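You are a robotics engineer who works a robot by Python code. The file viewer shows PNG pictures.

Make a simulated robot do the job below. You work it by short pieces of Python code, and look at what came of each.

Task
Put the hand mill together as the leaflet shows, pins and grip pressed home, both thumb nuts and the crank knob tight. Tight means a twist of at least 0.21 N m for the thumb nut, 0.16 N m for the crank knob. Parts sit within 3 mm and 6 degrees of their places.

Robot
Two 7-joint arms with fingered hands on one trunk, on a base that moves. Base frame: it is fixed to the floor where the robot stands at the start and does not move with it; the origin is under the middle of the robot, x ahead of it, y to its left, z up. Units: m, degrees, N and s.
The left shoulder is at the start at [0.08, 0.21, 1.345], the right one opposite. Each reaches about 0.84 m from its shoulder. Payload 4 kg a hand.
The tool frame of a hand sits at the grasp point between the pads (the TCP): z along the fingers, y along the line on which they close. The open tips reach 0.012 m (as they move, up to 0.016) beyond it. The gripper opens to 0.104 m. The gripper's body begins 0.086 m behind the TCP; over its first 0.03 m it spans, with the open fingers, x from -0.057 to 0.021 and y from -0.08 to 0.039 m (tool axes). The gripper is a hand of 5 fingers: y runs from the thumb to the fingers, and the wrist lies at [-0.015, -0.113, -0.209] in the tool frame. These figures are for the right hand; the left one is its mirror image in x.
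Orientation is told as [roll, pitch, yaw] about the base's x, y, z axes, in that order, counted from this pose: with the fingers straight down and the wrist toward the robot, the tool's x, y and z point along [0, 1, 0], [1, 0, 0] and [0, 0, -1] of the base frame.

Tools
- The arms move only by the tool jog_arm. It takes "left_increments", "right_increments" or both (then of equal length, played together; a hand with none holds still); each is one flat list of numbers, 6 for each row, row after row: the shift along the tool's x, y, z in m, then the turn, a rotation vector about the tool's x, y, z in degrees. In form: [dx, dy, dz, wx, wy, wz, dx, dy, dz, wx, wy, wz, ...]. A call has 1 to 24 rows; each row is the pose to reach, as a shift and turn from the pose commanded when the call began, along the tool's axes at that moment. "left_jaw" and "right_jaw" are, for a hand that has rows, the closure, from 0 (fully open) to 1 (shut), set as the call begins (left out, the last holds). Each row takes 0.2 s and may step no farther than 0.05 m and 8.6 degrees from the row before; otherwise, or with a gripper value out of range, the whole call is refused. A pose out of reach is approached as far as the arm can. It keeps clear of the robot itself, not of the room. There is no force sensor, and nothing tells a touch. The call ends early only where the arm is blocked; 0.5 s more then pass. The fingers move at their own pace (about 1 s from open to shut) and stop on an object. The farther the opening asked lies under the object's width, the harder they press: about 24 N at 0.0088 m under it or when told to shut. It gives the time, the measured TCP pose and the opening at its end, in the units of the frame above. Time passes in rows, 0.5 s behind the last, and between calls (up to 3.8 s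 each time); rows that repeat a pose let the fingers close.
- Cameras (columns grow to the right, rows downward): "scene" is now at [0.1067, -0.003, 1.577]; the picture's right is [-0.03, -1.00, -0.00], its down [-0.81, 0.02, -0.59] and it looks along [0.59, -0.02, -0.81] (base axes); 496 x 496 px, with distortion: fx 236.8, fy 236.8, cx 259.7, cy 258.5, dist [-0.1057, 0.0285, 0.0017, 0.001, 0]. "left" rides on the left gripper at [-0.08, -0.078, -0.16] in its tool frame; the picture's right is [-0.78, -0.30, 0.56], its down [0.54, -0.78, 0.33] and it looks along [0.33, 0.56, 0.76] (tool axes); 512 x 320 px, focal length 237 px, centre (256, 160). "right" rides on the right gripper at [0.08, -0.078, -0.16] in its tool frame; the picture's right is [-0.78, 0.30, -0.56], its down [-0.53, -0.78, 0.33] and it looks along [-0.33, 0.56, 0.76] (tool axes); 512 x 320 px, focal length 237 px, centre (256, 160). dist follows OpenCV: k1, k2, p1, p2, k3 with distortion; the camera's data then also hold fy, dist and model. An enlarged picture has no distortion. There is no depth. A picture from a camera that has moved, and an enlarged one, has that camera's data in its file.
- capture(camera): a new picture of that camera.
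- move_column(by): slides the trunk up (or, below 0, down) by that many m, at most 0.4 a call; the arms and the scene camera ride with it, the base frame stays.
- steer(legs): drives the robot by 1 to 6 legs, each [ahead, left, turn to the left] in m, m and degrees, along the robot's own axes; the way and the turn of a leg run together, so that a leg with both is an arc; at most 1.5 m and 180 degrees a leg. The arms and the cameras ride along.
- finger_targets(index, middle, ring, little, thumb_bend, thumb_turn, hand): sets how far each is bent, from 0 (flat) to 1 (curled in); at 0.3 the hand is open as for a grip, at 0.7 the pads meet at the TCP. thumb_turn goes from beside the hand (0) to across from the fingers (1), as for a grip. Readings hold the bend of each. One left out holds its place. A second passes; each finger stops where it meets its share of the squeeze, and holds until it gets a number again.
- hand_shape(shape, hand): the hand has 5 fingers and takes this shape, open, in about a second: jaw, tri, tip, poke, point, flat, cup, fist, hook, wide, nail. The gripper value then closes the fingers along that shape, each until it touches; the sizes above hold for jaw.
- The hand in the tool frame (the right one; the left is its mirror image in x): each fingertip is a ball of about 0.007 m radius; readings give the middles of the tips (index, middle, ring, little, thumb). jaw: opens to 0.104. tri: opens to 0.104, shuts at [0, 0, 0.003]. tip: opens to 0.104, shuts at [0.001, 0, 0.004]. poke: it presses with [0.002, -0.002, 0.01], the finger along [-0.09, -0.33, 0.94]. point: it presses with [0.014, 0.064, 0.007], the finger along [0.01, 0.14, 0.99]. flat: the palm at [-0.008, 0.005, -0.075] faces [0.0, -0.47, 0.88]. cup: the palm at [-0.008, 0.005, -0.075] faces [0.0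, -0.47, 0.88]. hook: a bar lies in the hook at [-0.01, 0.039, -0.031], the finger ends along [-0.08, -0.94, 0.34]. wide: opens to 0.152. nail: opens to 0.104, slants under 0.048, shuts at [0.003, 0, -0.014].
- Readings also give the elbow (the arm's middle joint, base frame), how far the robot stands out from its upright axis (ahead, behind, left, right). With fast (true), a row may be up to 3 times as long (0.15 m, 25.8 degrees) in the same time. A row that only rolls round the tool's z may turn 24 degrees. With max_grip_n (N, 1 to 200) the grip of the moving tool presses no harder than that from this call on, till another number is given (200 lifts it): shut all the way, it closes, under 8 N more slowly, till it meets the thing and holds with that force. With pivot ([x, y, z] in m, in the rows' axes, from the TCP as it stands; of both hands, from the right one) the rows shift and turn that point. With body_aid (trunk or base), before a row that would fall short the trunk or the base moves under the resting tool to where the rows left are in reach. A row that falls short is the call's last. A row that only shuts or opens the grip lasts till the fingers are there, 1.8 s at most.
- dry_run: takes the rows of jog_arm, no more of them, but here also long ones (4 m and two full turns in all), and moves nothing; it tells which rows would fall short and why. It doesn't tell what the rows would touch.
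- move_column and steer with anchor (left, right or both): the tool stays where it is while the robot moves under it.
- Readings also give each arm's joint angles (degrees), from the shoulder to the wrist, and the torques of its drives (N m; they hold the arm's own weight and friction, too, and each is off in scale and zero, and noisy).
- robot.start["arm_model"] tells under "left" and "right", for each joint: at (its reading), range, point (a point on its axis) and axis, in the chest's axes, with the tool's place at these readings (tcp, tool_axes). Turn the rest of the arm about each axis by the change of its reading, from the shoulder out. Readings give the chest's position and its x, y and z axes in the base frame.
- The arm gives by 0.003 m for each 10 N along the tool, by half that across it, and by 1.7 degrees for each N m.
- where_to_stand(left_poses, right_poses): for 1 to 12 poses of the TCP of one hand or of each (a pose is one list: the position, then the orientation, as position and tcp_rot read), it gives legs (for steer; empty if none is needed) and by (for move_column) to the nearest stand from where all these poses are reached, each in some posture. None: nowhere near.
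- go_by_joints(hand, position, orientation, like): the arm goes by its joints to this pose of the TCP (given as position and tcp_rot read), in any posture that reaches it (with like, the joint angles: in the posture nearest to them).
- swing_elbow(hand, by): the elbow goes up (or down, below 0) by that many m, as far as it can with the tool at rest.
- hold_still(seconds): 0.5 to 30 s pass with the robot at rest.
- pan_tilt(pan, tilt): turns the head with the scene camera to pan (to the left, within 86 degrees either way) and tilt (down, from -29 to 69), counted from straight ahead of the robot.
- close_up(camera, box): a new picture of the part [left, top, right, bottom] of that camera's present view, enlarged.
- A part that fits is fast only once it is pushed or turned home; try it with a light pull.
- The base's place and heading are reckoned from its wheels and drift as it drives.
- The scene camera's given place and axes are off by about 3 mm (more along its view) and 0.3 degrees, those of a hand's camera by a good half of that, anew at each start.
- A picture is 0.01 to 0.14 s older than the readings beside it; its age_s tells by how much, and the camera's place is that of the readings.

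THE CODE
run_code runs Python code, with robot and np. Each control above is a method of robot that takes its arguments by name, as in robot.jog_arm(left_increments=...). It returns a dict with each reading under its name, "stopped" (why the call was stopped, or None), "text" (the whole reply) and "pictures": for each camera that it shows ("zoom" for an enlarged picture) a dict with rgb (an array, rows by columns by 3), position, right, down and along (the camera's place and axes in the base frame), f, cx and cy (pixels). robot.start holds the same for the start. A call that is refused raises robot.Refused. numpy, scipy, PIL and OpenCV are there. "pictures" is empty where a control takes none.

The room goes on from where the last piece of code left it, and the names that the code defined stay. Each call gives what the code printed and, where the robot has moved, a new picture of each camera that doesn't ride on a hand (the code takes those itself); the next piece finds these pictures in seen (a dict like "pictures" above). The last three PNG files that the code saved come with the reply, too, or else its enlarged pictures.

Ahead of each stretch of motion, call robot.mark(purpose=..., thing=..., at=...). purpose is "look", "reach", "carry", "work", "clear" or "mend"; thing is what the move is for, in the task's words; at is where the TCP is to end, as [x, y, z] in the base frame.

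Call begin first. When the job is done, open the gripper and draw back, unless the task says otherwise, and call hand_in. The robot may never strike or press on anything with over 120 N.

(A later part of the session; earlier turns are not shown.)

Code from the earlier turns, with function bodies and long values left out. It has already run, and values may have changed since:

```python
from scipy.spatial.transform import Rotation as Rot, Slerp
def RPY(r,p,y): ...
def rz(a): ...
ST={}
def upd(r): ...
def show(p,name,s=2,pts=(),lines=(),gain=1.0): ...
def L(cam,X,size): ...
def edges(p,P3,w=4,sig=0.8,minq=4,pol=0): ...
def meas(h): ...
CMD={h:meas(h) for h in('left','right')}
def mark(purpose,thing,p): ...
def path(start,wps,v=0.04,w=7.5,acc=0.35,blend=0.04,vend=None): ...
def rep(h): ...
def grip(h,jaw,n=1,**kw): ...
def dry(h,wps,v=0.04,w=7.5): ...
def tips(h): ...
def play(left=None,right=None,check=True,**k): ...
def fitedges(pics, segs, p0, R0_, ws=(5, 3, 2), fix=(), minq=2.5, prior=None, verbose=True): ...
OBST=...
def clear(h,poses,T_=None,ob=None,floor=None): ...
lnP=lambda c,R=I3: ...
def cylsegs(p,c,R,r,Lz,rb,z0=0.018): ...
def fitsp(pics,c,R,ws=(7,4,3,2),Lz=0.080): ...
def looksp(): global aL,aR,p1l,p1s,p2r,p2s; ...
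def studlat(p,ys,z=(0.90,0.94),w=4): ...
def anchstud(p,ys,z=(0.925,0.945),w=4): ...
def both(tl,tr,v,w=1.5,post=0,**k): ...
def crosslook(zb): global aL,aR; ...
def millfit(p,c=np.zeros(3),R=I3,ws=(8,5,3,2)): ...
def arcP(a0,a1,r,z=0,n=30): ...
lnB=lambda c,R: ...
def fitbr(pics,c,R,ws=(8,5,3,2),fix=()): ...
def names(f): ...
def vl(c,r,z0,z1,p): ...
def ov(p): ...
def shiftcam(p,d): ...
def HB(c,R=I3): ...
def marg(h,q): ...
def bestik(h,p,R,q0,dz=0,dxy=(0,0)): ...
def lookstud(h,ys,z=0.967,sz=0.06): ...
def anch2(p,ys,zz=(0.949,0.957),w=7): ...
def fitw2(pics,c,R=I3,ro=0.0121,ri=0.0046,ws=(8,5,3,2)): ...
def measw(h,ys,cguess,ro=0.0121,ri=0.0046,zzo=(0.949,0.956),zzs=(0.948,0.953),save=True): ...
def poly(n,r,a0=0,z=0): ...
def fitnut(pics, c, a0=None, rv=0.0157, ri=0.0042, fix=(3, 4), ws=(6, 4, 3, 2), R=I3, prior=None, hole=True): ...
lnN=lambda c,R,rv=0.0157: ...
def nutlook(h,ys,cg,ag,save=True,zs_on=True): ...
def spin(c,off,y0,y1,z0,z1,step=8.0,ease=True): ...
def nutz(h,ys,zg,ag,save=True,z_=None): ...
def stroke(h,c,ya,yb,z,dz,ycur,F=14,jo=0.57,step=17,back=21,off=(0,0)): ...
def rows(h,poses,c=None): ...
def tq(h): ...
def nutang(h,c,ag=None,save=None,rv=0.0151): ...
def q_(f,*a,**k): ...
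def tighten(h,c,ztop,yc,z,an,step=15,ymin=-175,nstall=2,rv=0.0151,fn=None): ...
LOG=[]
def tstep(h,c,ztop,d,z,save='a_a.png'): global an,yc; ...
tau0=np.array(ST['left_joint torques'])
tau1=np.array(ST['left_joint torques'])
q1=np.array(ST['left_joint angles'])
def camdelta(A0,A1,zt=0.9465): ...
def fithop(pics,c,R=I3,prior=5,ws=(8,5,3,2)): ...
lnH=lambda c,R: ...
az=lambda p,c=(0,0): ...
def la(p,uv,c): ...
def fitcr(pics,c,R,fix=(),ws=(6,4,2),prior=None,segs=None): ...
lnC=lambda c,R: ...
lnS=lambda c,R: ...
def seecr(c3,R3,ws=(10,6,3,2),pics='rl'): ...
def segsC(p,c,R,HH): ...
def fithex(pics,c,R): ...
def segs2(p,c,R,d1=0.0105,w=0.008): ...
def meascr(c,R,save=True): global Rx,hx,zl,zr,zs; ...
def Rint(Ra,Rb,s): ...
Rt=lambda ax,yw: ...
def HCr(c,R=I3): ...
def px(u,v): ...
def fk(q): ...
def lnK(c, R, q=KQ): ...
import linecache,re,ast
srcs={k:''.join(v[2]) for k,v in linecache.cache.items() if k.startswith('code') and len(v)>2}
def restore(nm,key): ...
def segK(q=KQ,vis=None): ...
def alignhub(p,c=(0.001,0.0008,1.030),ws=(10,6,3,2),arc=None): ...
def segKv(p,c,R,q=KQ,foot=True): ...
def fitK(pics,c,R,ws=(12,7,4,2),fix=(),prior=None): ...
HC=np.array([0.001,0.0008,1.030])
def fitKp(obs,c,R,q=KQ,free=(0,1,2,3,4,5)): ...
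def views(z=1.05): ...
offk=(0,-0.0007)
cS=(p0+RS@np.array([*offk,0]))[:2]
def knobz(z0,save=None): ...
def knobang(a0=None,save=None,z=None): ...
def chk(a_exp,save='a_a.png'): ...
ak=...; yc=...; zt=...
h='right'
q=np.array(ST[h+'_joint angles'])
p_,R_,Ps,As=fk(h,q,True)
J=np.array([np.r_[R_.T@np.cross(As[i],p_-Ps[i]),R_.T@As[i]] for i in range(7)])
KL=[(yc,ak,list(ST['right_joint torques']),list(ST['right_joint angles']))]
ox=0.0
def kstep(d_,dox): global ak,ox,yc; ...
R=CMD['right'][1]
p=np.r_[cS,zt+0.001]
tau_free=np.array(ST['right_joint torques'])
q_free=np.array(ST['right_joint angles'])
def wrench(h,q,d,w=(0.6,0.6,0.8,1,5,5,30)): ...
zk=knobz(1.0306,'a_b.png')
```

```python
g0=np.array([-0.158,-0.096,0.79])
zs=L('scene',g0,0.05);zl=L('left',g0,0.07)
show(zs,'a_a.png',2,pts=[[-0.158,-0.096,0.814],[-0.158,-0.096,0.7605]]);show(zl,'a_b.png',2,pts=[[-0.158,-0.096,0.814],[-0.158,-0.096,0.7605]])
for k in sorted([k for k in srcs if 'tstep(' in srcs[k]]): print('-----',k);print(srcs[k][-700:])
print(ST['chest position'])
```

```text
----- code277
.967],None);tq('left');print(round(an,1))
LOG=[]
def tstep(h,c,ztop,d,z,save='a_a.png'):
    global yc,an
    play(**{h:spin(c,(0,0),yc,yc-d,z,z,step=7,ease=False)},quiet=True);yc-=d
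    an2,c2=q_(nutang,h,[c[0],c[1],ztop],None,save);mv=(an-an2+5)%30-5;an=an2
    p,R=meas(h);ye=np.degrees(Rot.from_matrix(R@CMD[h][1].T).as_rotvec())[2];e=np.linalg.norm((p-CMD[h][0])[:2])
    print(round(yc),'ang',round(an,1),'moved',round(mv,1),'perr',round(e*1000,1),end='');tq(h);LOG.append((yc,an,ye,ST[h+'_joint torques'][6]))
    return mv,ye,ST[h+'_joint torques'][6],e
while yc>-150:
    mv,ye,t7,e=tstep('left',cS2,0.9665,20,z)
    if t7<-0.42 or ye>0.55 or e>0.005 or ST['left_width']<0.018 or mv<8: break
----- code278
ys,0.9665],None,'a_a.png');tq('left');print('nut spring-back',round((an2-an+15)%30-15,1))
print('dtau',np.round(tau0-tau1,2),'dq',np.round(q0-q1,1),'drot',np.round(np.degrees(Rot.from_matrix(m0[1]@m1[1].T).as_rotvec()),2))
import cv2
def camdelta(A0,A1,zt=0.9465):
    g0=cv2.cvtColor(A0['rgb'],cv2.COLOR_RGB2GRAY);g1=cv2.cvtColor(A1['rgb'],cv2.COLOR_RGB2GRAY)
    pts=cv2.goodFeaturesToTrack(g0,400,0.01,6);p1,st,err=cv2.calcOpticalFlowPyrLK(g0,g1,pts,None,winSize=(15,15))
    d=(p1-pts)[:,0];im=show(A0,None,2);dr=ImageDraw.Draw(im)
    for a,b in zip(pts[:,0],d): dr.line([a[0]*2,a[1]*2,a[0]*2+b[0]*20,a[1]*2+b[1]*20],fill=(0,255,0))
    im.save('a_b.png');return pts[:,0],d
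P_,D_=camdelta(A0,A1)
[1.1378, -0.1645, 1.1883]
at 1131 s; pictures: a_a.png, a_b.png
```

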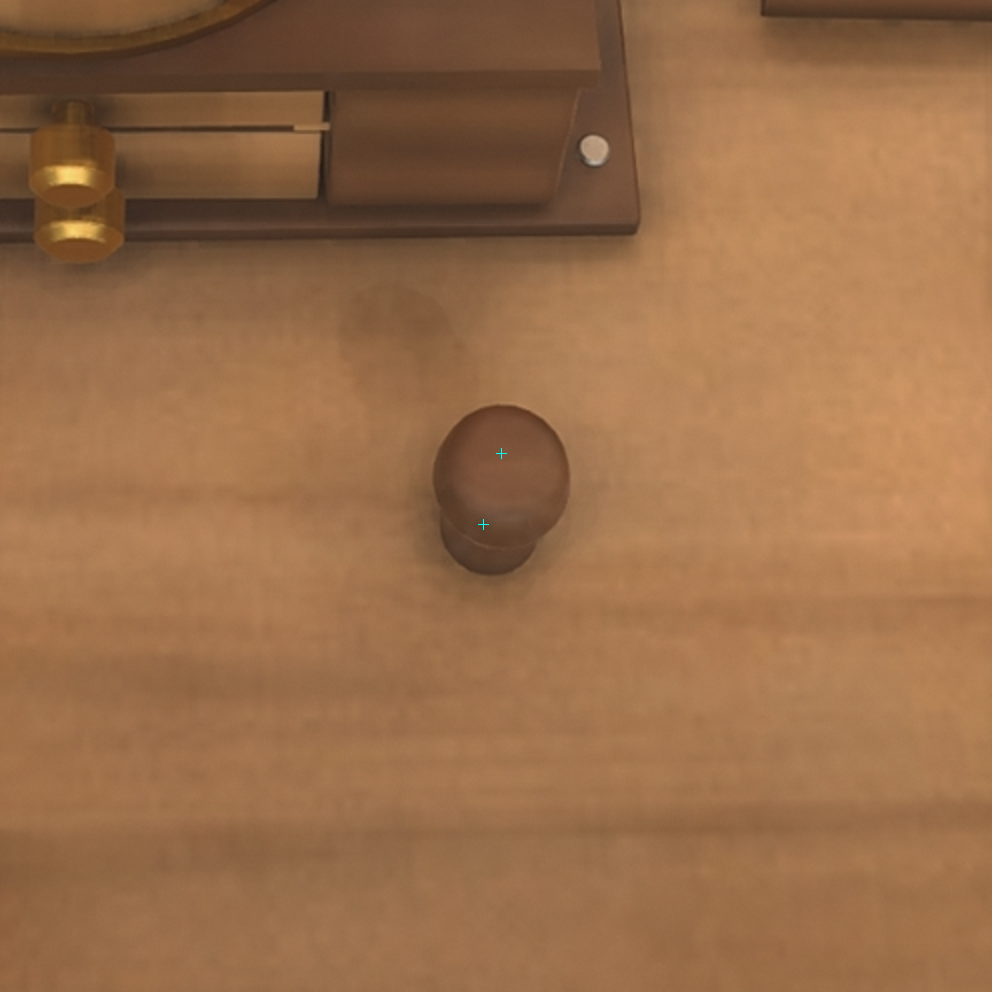

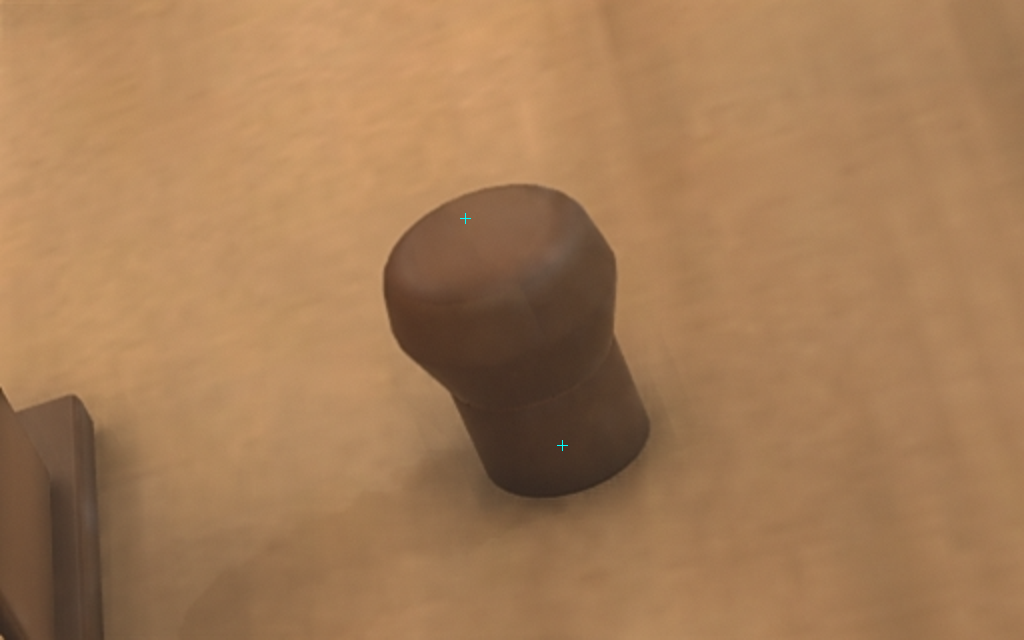

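```python
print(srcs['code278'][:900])
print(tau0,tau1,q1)
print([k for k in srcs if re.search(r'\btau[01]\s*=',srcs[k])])
try: print(wrench('left',q1,tau0-tau1))
except Exception as e: print(e)
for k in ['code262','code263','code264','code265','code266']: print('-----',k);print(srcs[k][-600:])
```

```text
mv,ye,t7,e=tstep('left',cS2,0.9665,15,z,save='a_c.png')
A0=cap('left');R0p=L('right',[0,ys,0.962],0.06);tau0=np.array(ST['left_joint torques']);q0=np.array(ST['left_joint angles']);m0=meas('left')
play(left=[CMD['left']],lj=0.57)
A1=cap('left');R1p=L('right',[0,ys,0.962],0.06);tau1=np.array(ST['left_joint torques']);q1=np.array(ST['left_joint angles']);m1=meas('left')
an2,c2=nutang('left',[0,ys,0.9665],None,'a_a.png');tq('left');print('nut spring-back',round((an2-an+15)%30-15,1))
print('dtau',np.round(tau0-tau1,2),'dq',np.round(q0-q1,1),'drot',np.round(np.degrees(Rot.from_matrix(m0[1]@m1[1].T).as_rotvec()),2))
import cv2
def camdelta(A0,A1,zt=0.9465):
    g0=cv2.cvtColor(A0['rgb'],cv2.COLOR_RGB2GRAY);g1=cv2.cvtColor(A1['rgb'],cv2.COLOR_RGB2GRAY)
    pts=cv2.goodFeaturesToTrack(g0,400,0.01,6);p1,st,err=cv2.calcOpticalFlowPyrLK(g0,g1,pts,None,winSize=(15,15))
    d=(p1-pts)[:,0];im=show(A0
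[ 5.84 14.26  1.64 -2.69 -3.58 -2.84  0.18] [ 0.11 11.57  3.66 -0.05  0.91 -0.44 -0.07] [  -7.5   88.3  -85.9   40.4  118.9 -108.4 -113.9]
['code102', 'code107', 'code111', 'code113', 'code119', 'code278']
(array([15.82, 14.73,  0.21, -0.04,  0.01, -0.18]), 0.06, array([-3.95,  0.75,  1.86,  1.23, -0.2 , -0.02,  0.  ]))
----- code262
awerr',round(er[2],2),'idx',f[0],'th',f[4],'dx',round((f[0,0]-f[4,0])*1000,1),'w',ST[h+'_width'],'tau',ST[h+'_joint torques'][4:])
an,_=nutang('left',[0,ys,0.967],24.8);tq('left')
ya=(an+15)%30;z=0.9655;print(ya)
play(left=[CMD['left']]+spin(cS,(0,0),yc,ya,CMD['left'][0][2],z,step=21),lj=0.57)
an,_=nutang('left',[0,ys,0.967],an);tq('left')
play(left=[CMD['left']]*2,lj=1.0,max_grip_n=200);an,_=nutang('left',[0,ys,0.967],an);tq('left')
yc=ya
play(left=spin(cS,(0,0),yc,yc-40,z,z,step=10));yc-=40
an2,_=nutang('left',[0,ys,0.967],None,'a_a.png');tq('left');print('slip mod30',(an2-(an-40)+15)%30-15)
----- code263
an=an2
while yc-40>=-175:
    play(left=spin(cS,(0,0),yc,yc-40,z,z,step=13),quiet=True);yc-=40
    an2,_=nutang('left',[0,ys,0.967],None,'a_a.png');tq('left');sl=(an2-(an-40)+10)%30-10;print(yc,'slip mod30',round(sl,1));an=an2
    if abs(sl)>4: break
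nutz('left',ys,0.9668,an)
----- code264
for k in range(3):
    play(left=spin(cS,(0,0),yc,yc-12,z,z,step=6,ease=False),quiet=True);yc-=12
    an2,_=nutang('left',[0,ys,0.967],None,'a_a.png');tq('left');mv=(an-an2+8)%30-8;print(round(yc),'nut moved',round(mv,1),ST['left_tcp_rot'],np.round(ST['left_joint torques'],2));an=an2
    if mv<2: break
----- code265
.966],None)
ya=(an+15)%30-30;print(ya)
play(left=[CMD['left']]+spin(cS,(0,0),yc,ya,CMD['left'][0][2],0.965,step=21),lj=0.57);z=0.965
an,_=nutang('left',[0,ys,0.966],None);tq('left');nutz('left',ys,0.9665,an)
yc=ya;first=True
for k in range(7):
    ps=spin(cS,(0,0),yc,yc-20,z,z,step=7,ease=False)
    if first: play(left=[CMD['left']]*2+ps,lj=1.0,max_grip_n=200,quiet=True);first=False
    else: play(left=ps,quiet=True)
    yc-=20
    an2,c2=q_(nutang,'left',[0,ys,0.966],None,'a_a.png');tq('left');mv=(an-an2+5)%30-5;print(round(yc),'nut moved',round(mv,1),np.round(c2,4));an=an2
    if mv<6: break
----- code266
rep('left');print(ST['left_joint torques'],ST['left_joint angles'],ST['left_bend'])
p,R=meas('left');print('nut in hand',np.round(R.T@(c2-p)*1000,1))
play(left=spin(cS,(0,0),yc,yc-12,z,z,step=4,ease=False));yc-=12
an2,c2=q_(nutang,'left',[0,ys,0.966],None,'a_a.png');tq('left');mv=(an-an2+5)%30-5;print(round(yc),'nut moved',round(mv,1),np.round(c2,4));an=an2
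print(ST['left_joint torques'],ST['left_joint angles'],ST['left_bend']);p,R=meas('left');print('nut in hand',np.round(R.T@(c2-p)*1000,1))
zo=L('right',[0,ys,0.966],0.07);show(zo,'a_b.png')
at 1131 s; pictures: none, as the robot has not moved
```

```python
q=ST['right_joint angles']
for yw in(30,60,90,110,130,150):
    R=rz(yw)@RPY(0,0,0);print('R',yw,bestik('right',[-0.158,-0.097,0.80],R,q),bestik('right',[-0.158,-0.097,0.88],R,q),bestik('right',[0,-0.104,1.09],R,q))
q=ST['left_joint angles'];print(q)
for yw in(-12,-48,-84,-120,-150):
    R=rz(yw)@RPY(0,0,0);b=bestik('left',[0,0,1.055],R,q);print('L',yw,b,bestik('left',[0,0,1.055],R,[10,95,-75,95,80,-75,0]))
RL=rz(-48)@RPY(0,0,0)
dry('left',[([-0.05,0.15,1.10],rz(-58)@RPY(0,-12,0)),([0,0.01,1.105],RL),([0,0,1.055],RL),([0,0,1.055],rz(-110)@RPY(0,0,0))])
p,R=CMD['right']
dry('right',[(p+[0,0,0.045],R),([-0.08,-0.07,1.10],rz(60)@RPY(0,0,0)),([-0.158,-0.11,1.0],rz(100)@RPY(0,0,0)),([-0.158,-0.10,0.87],rz(120)@RPY(0,0,0)),([-0.158,-0.10,0.80],rz(120)@RPY(0,0,0))])
```

```text
R 30 (12, array([  48.,   63., -135.,  127.,    3.,  -65.,   79.]), array([-0.2 , -0.46,  1.06])) (7, array([  35.,   85., -124.,  138.,   21.,  -68.,   92.]), array([-0.14, -0.44,  1.17])) (25, array([ 41.,  99., -71., 109.,  81., -76.,  41.]), array([-0.17, -0.46,  1.23]))
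R 60 (18, array([  60.,   64., -129.,  122.,   31.,  -41.,   25.]), array([-0.25, -0.49,  1.07])) (12, array([  51.,   85., -119.,  132.,   42.,  -41.,   39.]), array([-0.2 , -0.49,  1.17])) (25, array([ 44.,  97., -72., 101., 101., -70.,  -1.]), array([-0.18, -0.47,  1.22]))
R 90 (25, array([  54.,   70., -122.,  113.,   76.,  -38.,  -31.]), array([-0.22, -0.49,  1.09])) (25, array([  52.,   83., -113.,  122.,   88.,  -40.,  -26.]), array([-0.21, -0.49,  1.16])) (25, array([ 37.,  92., -69.,  87., 114., -82., -37.]), array([-0.15, -0.44,  1.19]))
R 110 (25, array([  45.,   74., -120.,  106.,   99.,  -43.,  -61.]), array([-0.19, -0.47,  1.12])) (25, array([  49.,   78., -106.,  114.,  101.,  -55.,  -53.]), array([-0.2 , -0.48,  1.13])) (25, array([ 32.,  95., -73.,  77., 124., -90., -59.]), array([-0.13, -0.42,  1.21]))
R 130 (25, array([  40.,   70., -113.,   99.,  104.,  -60.,  -80.]), array([-0.17, -0.45,  1.09])) (25, array([  42.,   74., -101.,  107.,  107.,  -70.,  -72.]), array([-0.18, -0.46,  1.11])) (18, array([ 26., 102., -83.,  67., 136., -97., -82.]), array([-0.12, -0.39,  1.25]))
R 150 (25, array([  32.,   68., -108.,   93.,  105.,  -74.,  -95.]), array([-0.15, -0.41,  1.08])) (25, array([ 34.,  73., -97., 100., 109., -82., -87.]), array([-0.15, -0.42,  1.1 ])) (12, array([  17.,  112., -104.,   59.,  151., -103., -107.]), array([-0.12, -0.35,  1.31]))
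[96.1, 65.7, -68.9, 105.6, 121.1, -83.1, -55.1]
L -12 (25, array([ 30.,  99., -79., 111.,  68., -85.,  71.]), array([-0.12,  0.34,  1.23])) (25, array([ 29.,  94., -75., 111.,  64., -90.,  69.]), array([-0.12,  0.33,  1.2 ]))
L -48 (25, array([ 40.,  99., -80., 107.,  88., -63.,  23.]), array([-0.15,  0.38,  1.23])) (25, array([ 37.,  87., -71., 107.,  79., -75.,  22.]), array([-0.14,  0.37,  1.17]))
L -84 (25, array([ 37.,  92., -76.,  93., 110., -71., -28.]), array([-0.14,  0.37,  1.19])) (25, array([ 34.,  83., -67.,  92., 100., -80., -26.]), array([-0.13,  0.35,  1.15]))
L -120 (25, array([ 26.,  92., -77.,  74., 123., -90., -67.]), array([-0.11,  0.32,  1.19])) (25, array([ 26.,  92., -77.,  74., 123., -90., -67.]), array([-0.11,  0.32,  1.19]))
L -150 (12, array([  16.,  100.,  -90.,   60.,  135., -103.,  -99.]), array([-0.09,  0.27,  1.24])) (12, array([  16.,  100.,  -90.,   60.,  135., -103.,  -99.]), array([-0.09,  0.27,  1.24]))
19 rows: every row is in reach
left fingertips at the last pose, as now bent (base frame): [[0.721, -0.125, 1.07], [0.705, -0.118, 1.068], [0.69, -0.112, 1.072], [0.671, -0.111, 1.093], [0.659, -0.279, 1.07]]
19 rows: every row is in reach
right fingertips at the last pose, as now bent (base frame): [[0.862, -0.129, 0.798], [0.836, -0.101, 0.849], [0.82, -0.107, 0.858], [0.81, -0.112, 0.865], [0.829, -0.071, 0.799]]
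at 1131 s; pictures: scene
```

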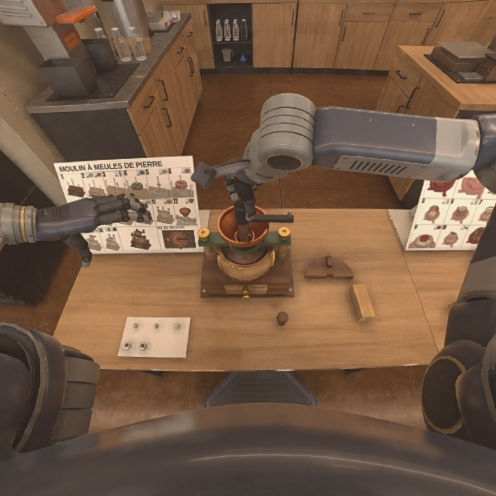

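```python
mark('reach','crank knob',[0.001,0.001,1.075])
upd(robot.hand_shape(shape='tip',hand='left'))
p,R=CMD['right'];RG=rz(90)@RPY(0,0,0)
pr_=path(CMD['right'],[(p+[0,0,0.045],R),([-0.09,-0.075,1.10],rz(55)@RPY(0,0,0)),([-0.16,-0.11,1.0],rz(82)@RPY(0,0,0)),([-0.158,-0.10,0.865],RG)],0.04,7.5)
pl_=path(CMD['left'],[([-0.05,0.15,1.10],rz(-58)@RPY(0,-12,0)),([0.001,0.012,1.105],RL),([0.001,0.001,1.078],RL)],0.04,7.5,blend=0.025)
n=max(len(pr_),len(pl_)+4);pl_=[CMD['left']]*(n-len(pl_))+pl_;pr_=pr_+[pr_[-1]]*(n-len(pr_));print(n)
OB=dict(OBST);OB['knob']=([0,0,1.02],[0,0,1.042],0.017);OB['pin']=([0,-0.104,1.01],[0,-0.104,1.04],0.005);OB['arm']=([0,0,1.015],[0,-0.11,1.015],0.009)
print(clear('right',pr_[2:],ob=OB))
play(left=pl_,right=pr_,lj=0.52,rj=0.52)
zk4=L('left',[0,0,1.055],0.055)
ck,Rk4=fitedges([zk4],[segK()],[0.001,0.0008,1.0305],rz(5.7),ws=(14,8,4,2),fix=(2,3,4),minq=1.5)
show(zk4,'a_a.png',2,lines=lnK(ck,Rk4),gain=1.3);print(tips('left')[[0,4]],np.array(ST['left_fingertips'])[[0,4]])
zg=L('right',[-0.158,-0.097,0.79],0.07);show(zg,'a_b.png',2)
```

```text
15
{'spindle': (0.0429, 'f0', 0), 'studL': (0.1534, 'f0', 0), 'studR': (0.0965, 'palm', 11), 'sleeve': (0.0576, 'f0', 0), 'hopper': (0.0434, 'f0', 0), 'knob': (0.0299, 'f0', 0), 'pin': (0.0864, 'thumb', 1), 'arm': (0.0646, 'f0', 0)}
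L [0.0026 0.0006 1.0778] [  0.1   0.1 -48.4] err mm [ 1.6 -0.4 -0.2] deg [ 0.1 -0.  -0.4] w 0.0484 elb [-0.15  0.38  1.24]
R [-0.1573 -0.101   0.8651] [ 0.4 -0.1 89.9] err mm [ 0.7 -1.   0.1] deg [ 0.1  0.4 -0.1] w 0.0494 elb [-0.26 -0.49  1.05]
fit [0.001  0.0007 1.0305] [0.   0.   6.36] med 0.62 500
[[ 0.0242 -0.0233  1.074 ]
 [-0.0185  0.026   1.074 ]] [[ 0.0002  0.0322  0.0037]
 [ 0.001  -0.033   0.0039]]
at 1137 s; pictures: scene, a_a.png, a_b.png
```

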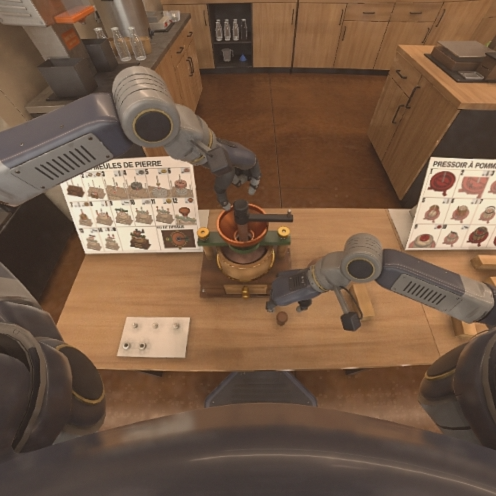

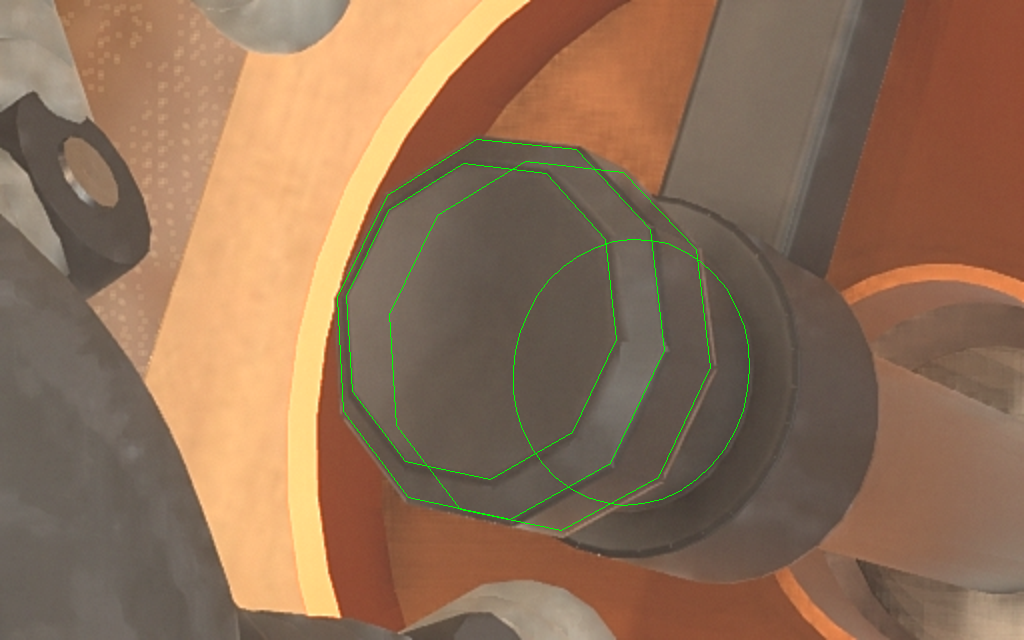

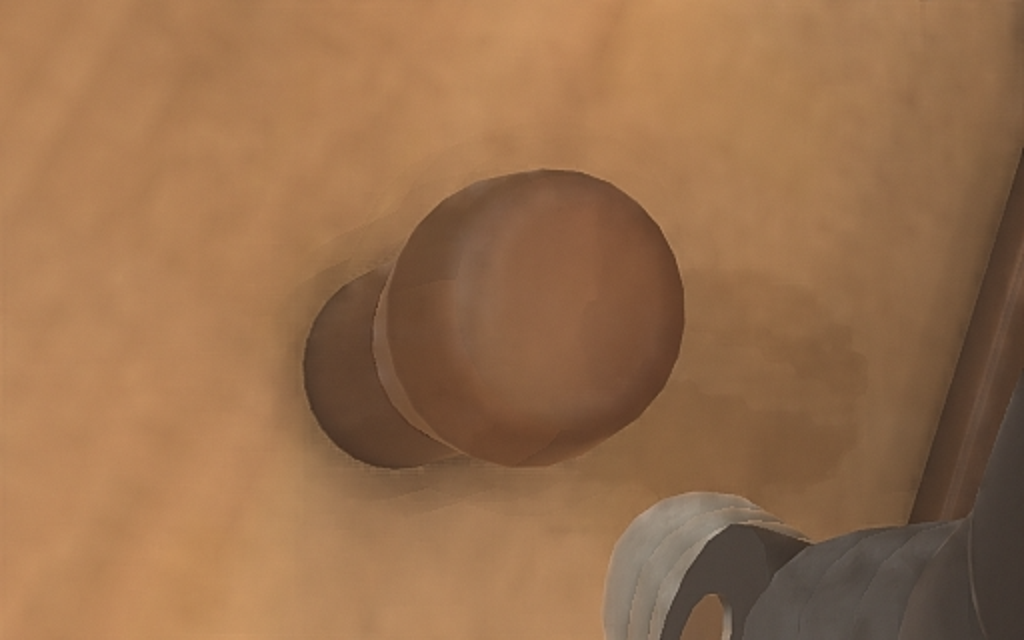

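```python
cL=np.array([-0.0004,0.0010]);zt=1.0547;yc=-48
play(left=[(np.r_[cL,z_],RL) for z_ in(1.072,1.063,1.057,zt)])
tfree=np.array(ST['left_joint torques']);qfree=np.array(ST['left_joint angles']);tq('left')
def kang(h,a0,save=None):
    p=L(h,[0,0,1.055],0.055);c=np.array([HC[0],HC[1],1.0305]);best=None;S=segK()
    for a in[a0-6,a0,a0+6]:
        for dx_,dy_ in((0,0),(.0015,0),(-.0015,0),(0,.0015),(0,-.0015)):
            c1,R1=fitedges([p],[S],c+[dx_,dy_,0],rz(a),ws=(8,4,2),fix=(2,3,4),minq=1.5,verbose=False)
            sc=sum(len(edges(p,c1+(s_[0]+np.linspace(.1,.9,10)[:,None]*(s_[1]-s_[0]))@R1.T,1.25,minq=1.5)) for s_ in S)
            if best is None or sc>best[0]: best=(sc,c1,R1)
    sc,c1,R1=best;an=Rot.from_matrix(R1).as_euler('zyx',degrees=True)[0]%36
    if save: show(p,save,2,lines=lnK(c1,R1),gain=1.4)
    pm,Rm_=meas(h);return an,(Rm_.T@(c1-pm))[:2]*1000,sc
LL=[]
def lrep(d_):
    global ak
    a0=ak;ak,rel,sc=kang('left',ak-0.7*d_,'a_a.png');t=np.array(ST['left_joint torques']);LL.append((yc,ak,t,np.array(ST['left_joint angles'])))
    print(round(yc),'ang',round(ak,1),'moved',round((a0-ak+10)%36-10,1),'knob in hand',np.round(rel,1),sc,'tau',t);tq('left')
    print('   wrench',wrench('left',ST['left_joint angles'],t-tfree))
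ak=6.0;lrep(0)
mark('work','crank knob',np.r_[cL,zt])
play(left=[CMD['left']]*2+spin(cL,(0,0),yc,yc-10,zt,zt,step=5,ease=False),lj=1.0,max_grip_n=200);yc-=10
lrep(10)
```

```text
L [-0.0012  0.0006  1.0545] [  0.1   0.1 -48.4] err mm [-0.8 -0.4 -0.2] deg [ 0.1 -0.  -0.4] w 0.0484 elb [-0.16  0.38  1.23]
  yawerr -0.38 idx [0.0002 0.0322 0.0037] th [ 0.001  -0.033   0.0039] dx -0.8 w 0.0484 tau [-0.47, 1.06, -0.03]
-48 ang 5.1 moved 0.9 knob in hand [2.4 2.5] 200 tau [ 0.12  7.06  5.05 -1.06 -0.47  1.06 -0.03]
  yawerr -0.38 idx [0.0002 0.0322 0.0037] th [ 0.001  -0.033   0.0039] dx -0.8 w 0.0484 tau [-0.47, 1.06, -0.03]
   wrench (array([0., 0., 0., 0., 0., 0.]), 0.06, array([0., 0., 0., 0., 0., 0., 0.]))
L [-0.0009  0.0006  1.0543] [  0.2   0.  -57.9] err mm [-0.5 -0.4 -0.4] deg [ 0.1 -0.2  0.1] w 0.0259 elb [-0.15  0.38  1.21]
-58 ang 4.6 moved 0.5 knob in hand [1.1 1.9] 194 tau [ 0.12  7.4   5.53 -0.85  0.37  1.52 -0.07]
  yawerr 0.12 idx [-0.0019  0.0211  0.0045] th [-0.0033 -0.0187  0.0034] dx 1.4 w 0.0259 tau [0.37, 1.52, -0.07]
   wrench (array([ 3.12,  0.  ,  2.62,  0.  ,  0.  , -0.22]), 0.06, array([ 1.29,  0.32, -0.55, -0.96,  0.1 ,  0.03, -0.  ]))
at 1140 s; pictures: scene, a_a.png
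```

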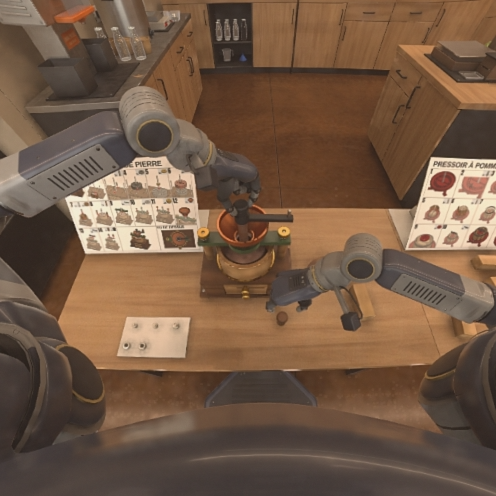

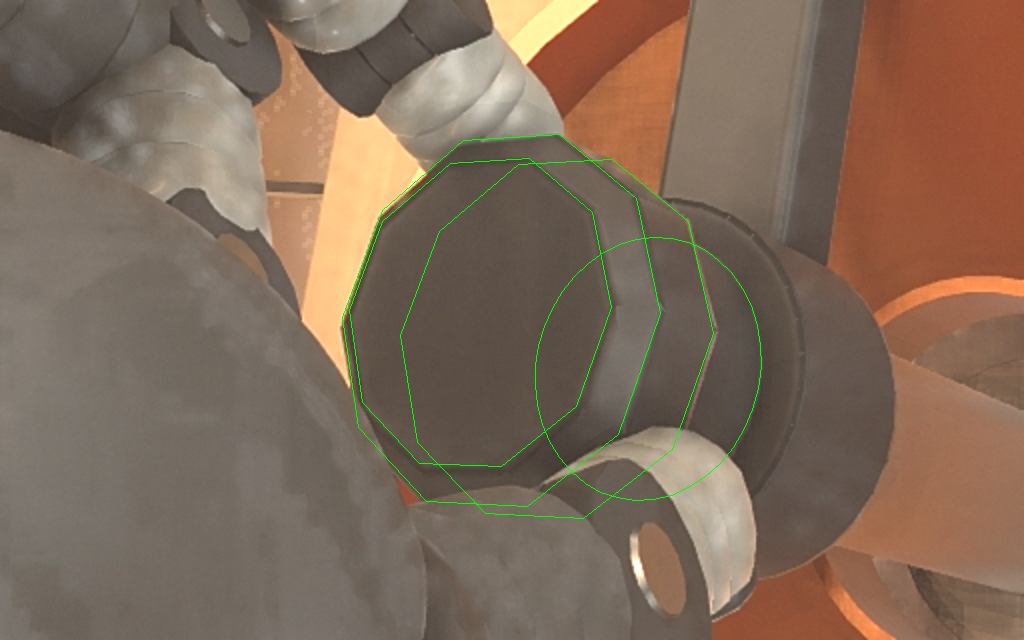

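```python
def Jt(h,q):
    p_,R_,Ps,As=fk(h,np.array(q),True);return np.array([np.r_[R_.T@np.cross(As[i],p_-Ps[i]),R_.T@As[i]] for i in range(7)])
JL=Jt('left',qfree);JR=Jt('right',q_free);print(np.round(JL[4:],3))
A=np.vstack([-JL[4:][:,[2,3,4]],-JR[4:][:,[2,3,4]]*[1,1,-1]]);wg=np.linalg.lstsq(A,np.r_[tfree[4:],tau_free[4:]],rcond=None)[0];print('gravity',wg,A@wg)
WG=np.array([0,0,wg[0],wg[1],wg[2],0])
def lrep(d_):
    global ak
    a0=ak;ak,rel,sc=kang('left',ak-0.5*d_,'a_a.png');t=np.array(ST['left_joint torques']);q=np.array(ST['left_joint angles']);LL.append((yc,ak,t,q))
    print(round(yc),'ang',round(ak,1),'moved',round((a0-ak+10)%36-10,1),'knob in hand',np.round(rel,1),sc,'tau',t);tq('left')
    print('   wrench',wrench('left',q,t-tfree+(Jt('left',q)-JL)@WG))
l=LL[-1];print(wrench('left',l[3],l[2]-tfree+(Jt('left',l[3])-JL)@WG))
play(left=spin(cL,(0,0),yc,yc-8,zt,zt,step=4,ease=False));yc-=8
lrep(8)
```

```text
[[-0.209 -0.074  0.025  0.344 -0.93   0.127]
 [-0.091  0.189 -0.109 -0.922 -0.309  0.233]
 [-0.035  0.012 -0.009 -0.    -0.602 -0.799]]
gravity [2021.9562 -228.3081  -30.4403] [-0.4966  1.0346 -0.062  -0.8005  0.38   -0.1198]
(array([ -4.01, -24.67, -38.74,  -0.05,   0.12,   0.14]), 0.06, array([  6.25, -28.94,  -0.18, -31.24,   2.11,  -0.12,  -0.03]))
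L [-0.0057 -0.0029  1.0539] [  0.   -0.1 -66.7] err mm [-5.3 -3.9 -0.8] deg [-0.1 -0.  -0.7] w 0.0236 elb [-0.15  0.38  1.21]
-66 ang 7.0 moved -2.4 knob in hand [ 6.5 -0.6] 154 tau [ 2.27  8.5   5.95 -3.64 -2.79  1.58 -0.45]
  yawerr -0.68 idx [-0.0028  0.0183  0.0043] th [-0.0015 -0.0189  0.0026] dx -1.3 w 0.0236 tau [-2.79, 1.58, -0.45]
   wrench (array([-20.57, -38.69, -68.29,   0.06,   0.19,   0.49]), 0.06, array([  3.41, -55.97,   0.28, -46.85,   2.86,  -0.45,  -0.04]))
at 1141 s; pictures: scene, a_a.png
```

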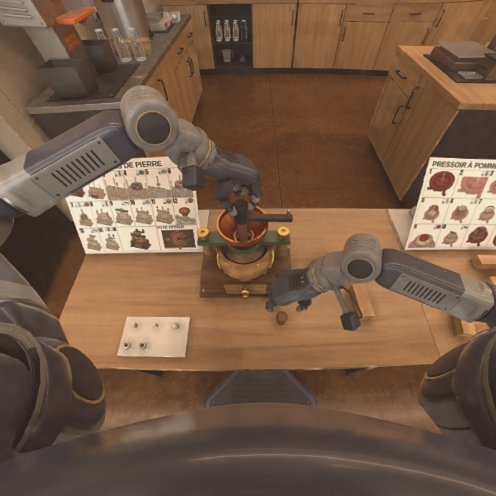

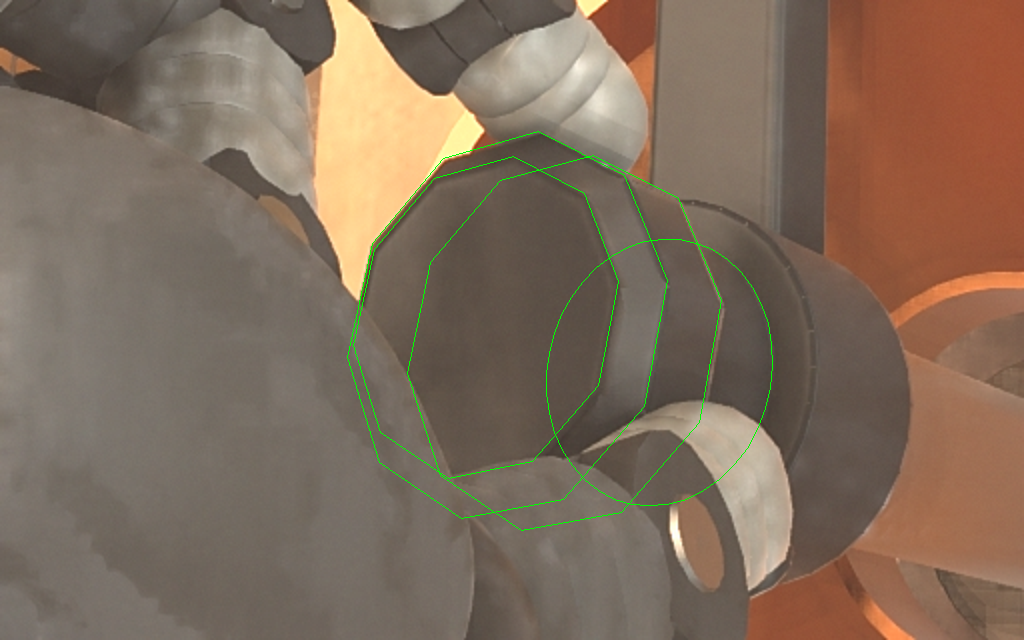

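```python
def wr2(h,q,d,rel):
    w_,sd,res=wrench(h,q,d);Tax=w_[5]-(rel[0]*w_[1]-rel[1]*w_[0])/1000;return w_,'twist about the axis %.2f'%(-Tax),res
play(left=[CMD['left']],lj=0.52)
t1=np.array(ST['left_joint torques']);q1=np.array(ST['left_joint angles']);tq('left')
a_,rel,sc=kang('left',5.0,'a_a.png');print(a_,rel,sc,t1)
print(wr2('left',LL[-1][3],LL[-1][2]-t1,(6.5,-0.6)))
print(wr2('left',LL[-2][3],LL[-2][2]-(t1*10+tfree*8)/18,(1.1,1.9)))
print(np.round(LL[-1][3]-q1,1),np.round(LL[-1][2]-t1,2))
zs=L('scene',[0,0,1.05],0.03);show(zs,'a_b.png',2,gain=1.4)
```

```text
L [-0.0004  0.0011  1.0533] [  0.   -0.2 -66.1] err mm [-0.   0.1 -1.4] deg [-0.2 -0.1 -0.1] w 0.0501 elb [-0.15  0.38  1.2 ]
  yawerr -0.08 idx [0.001  0.0322 0.0043] th [-0.001  -0.033   0.0031] dx 2.0 w 0.0501 tau [0.06, 1.05, -0.07]
5.255393068466703 [1.4458 0.7416] 200 [ 0.38  7.72  5.23 -0.85  0.06  1.05 -0.07]
(array([-11.81,  -2.78,  -2.02,  -0.  ,  -0.01,   0.03]), 'twist about the axis -0.06', array([-0.99, -0.29,  0.87,  1.57, -0.13, -0.02,  0.  ]))
(array([ 2.14, -0.92,  1.45,  0.  ,  0.  , -0.15]), 'twist about the axis 0.14', array([ 0.94,  0.03, -0.34, -0.64,  0.07,  0.02, -0.  ]))
[-0.1 -0.1 -0.1  0.3  0.3  0.  -0.1] [ 1.89  0.78  0.72 -2.79 -2.85  0.53 -0.38]
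at 1143 s; pictures: scene, a_a.png, a_b.png
```

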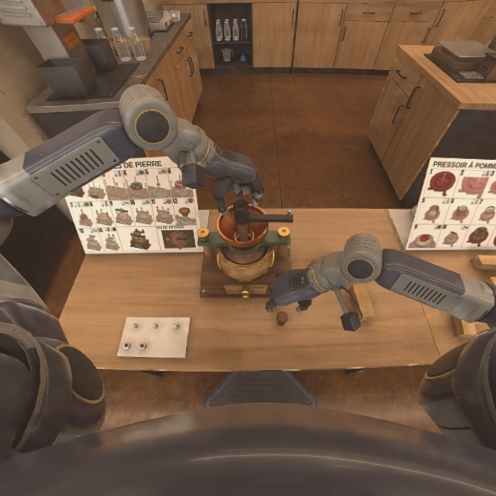

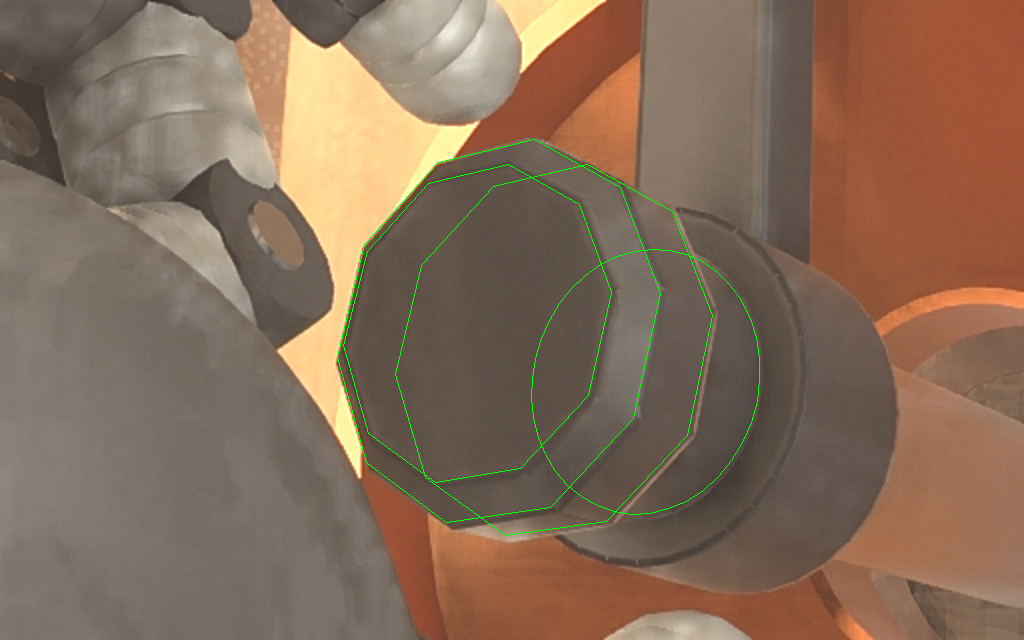

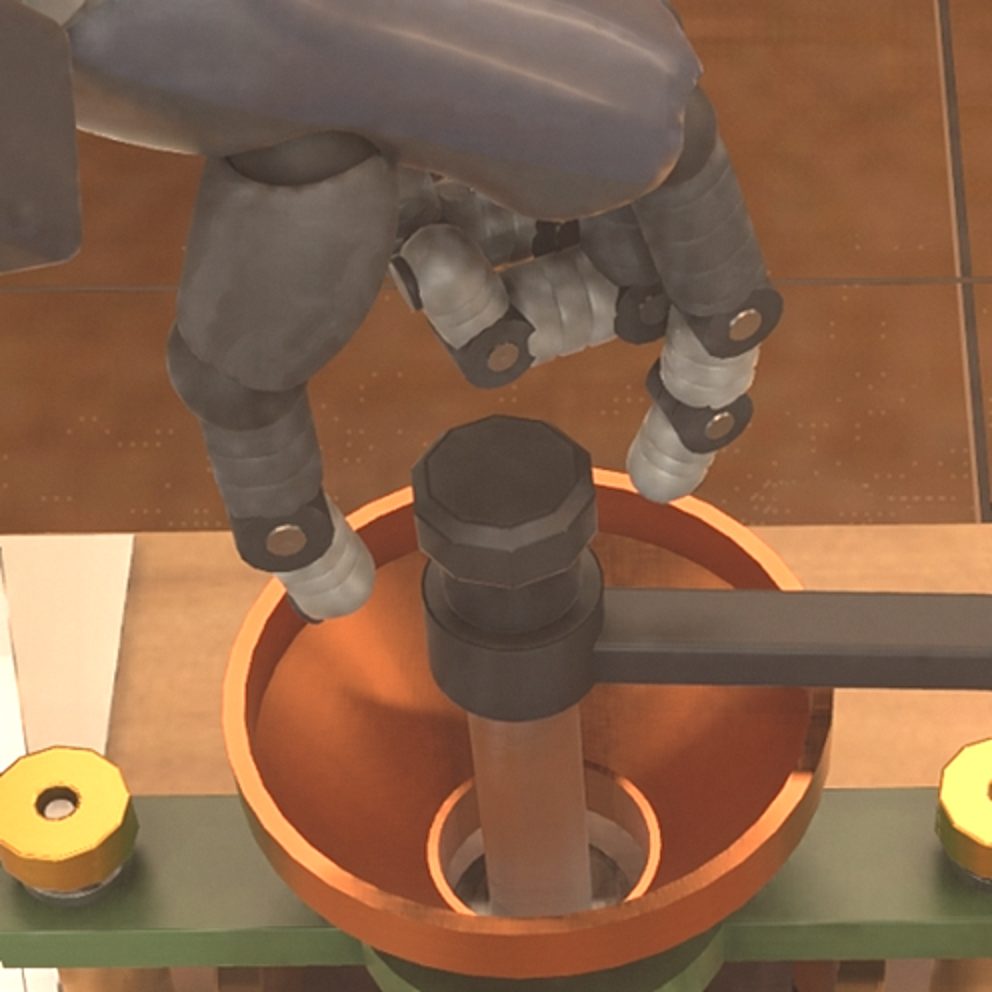

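```python
mark('mend','crank knob',np.r_[cL,zt])
cL=np.array([0.0010,0.0012])
play(left=[(np.r_[cL,1.066],rz(-61)@RPY(0,0,0)),(np.r_[cL,1.080],rz(-54)@RPY(0,0,0)),(np.r_[cL,1.085],RL)]);yc=-48
upd(robot.hand_shape(shape='tri',hand='left'))
print(np.array(ST['left_fingertips']),ST['left_bend'])
grip('left',0.52);print(np.array(ST['left_fingertips']),ST['left_bend'])
a_,rel,sc=kang('left',5.0,'a_a.png');print(a_,rel,sc)
zs=L('scene',[0,0,1.07],0.04);show(zs,'a_b.png',2,gain=1.4)
```

```text
L [0.0024 0.0007 1.085 ] [  0.   -0.4 -47.8] err mm [ 1.4 -0.5  0. ] deg [-0.3 -0.3  0.2] w 0.0499 elb [-0.16  0.38  1.25]
[[-0.0082  0.0561  0.0037]
 [ 0.0093  0.053   0.0052]
 [ 0.025  -0.0071 -0.0543]
 [ 0.0367 -0.0084 -0.0621]
 [ 0.0004 -0.0588  0.0022]] [0.32, 0.35, 0.95, 0.96, 0.33, 0.97]
L [0.0026 0.0009 1.0847] [  0.2  -0.2 -48. ] err mm [ 1.6 -0.3 -0.3] deg [-0.  -0.3  0. ] w 0.0472 elb [-0.16  0.38  1.25]
[[-0.0076  0.0312  0.0042]
 [ 0.009   0.0309  0.0046]
 [ 0.0242 -0.0074 -0.0552]
 [ 0.0367 -0.0084 -0.0621]
 [-0.0002 -0.0294  0.0034]] [0.52, 0.52, 0.95, 0.97, 0.52, 1.0]
6.347628888778069 [-2.0095  0.3369] 200
at 1146 s; pictures: scene, a_a.png, a_b.png
```

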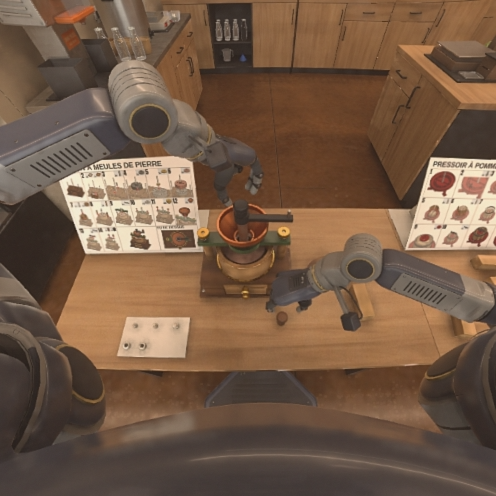

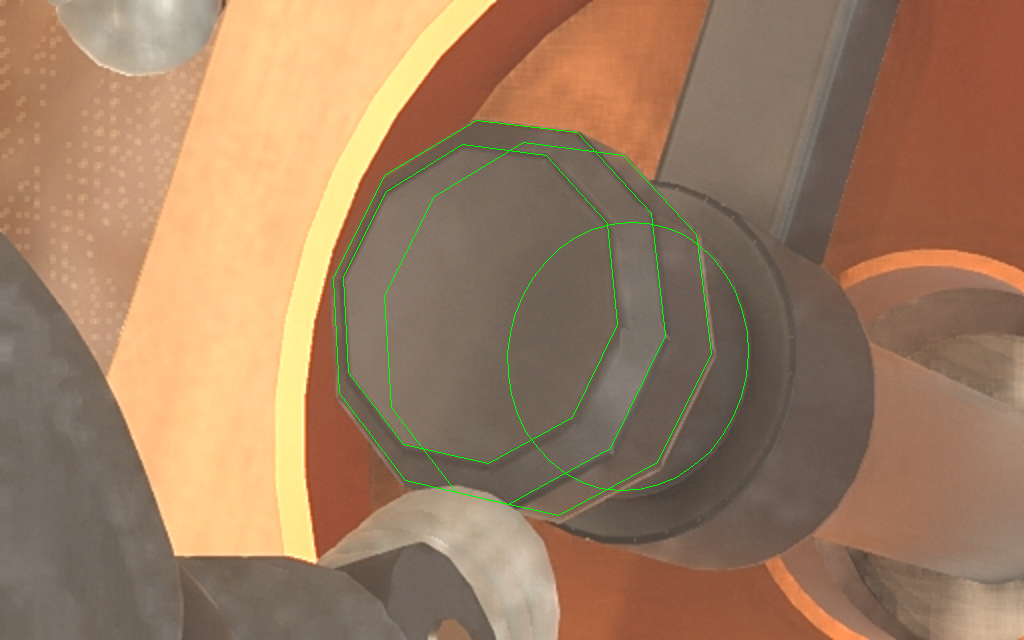

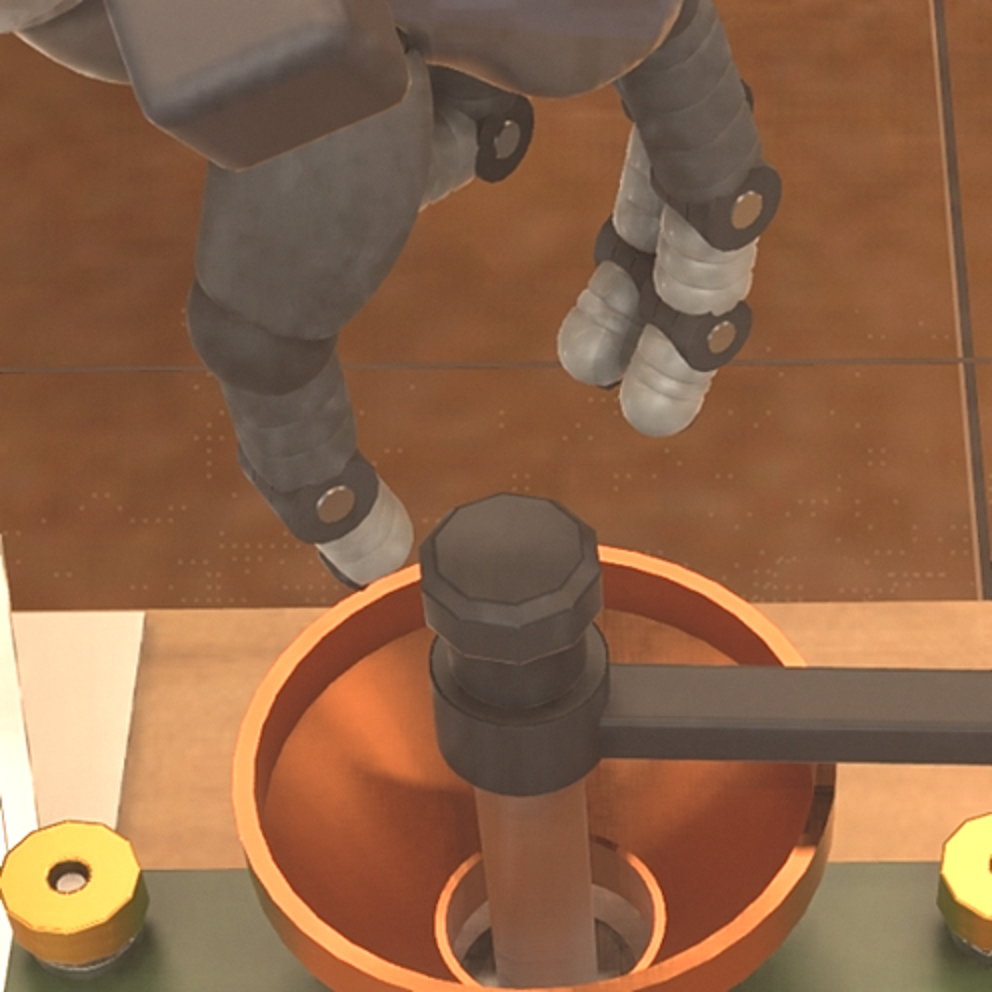

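```python
zt=1.0555
play(left=[(np.r_[cL,z_],RL) for z_ in(1.077,1.066,1.058,zt)])
tfree=np.array(ST['left_joint torques']);qfree=np.array(ST['left_joint angles']);tq('left');print(tfree)
ak,rel,sc=kang('left',5.0,None);print(ak,rel,sc)
grip('left',1.0,max_grip_n=200)
LL=[]
def lrep(d_):
    global ak
    a0=ak;ak,rel,sc=kang('left',ak-0.5*d_,'a_a.png');t=np.array(ST['left_joint torques']);q=np.array(ST['left_joint angles']);LL.append((yc,ak,t,q,rel))
    print(round(yc),'ang',round(ak,1),'moved',round((a0-ak+10)%36-10,1),'knob in hand',np.round(rel,1),sc,'tau',t)
    p,R=meas('left');print('   ye',round(np.degrees(Rot.from_matrix(R@CMD['left'][1].T).as_rotvec())[2],2),'tips',np.round(np.array(ST['left_fingertips'])[[0,1,4]]*1000,1).tolist(),ST['left_bend'])
    print('   ',wr2('left',q,t-tfree-slopeL*(yc+48),rel))
slopeL=(t1-np.array([0.12,7.06,5.05,-1.06,-0.47,1.06,-0.03]))/-18*0.7
lrep(0)
zs=L('scene',[0,0,1.055],0.03);show(zs,'a_b.png',2,gain=1.4)
```

```text
L [0.0027 0.0013 1.0572] [  0.2  -0.2 -48. ] err mm [1.7 0.1 1.7] deg [-0.  -0.3  0. ] w 0.049 elb [-0.16  0.38  1.24]
  yawerr 0.02 idx [-0.0077  0.0325  0.0036] th [ 0.0012 -0.0336  0.003 ] dx -8.9 w 0.049 tau [-0.46, 1.06, -0.12]
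[-0.23  6.73  5.23 -1.52 -0.46  1.06 -0.12]
5.759829196251474 [-2.618  -0.6746] 200
L [0.0028 0.0013 1.0568] [  0.2  -0.2 -47.9] err mm [1.8 0.1 1.3] deg [-0.  -0.3  0.1] w 0.0248 elb [-0.16  0.38  1.24]
-48 ang 6.5 moved -0.8 knob in hand [-2.7 -0.8] 200 tau [ 0.21  7.1   5.48 -1.38 -0.46  1.07 -0.12]
   ye 0.12 tips [[-9.3, 19.0, 4.1], [10.0, 17.9, 2.6], [-1.4, -21.5, 1.4]] [0.61, 0.62, 0.98, 0.99, 0.58, 1.0]
    (array([-0.06,  0.61,  1.11,  0.  , -0.  , -0.  ]), 'twist about the axis -0.00', array([ 0.32,  0.18, -0.06,  0.16, -0.  ,  0.01,  0.  ]))
at 1149 s; pictures: scene, a_a.png, a_b.png
```

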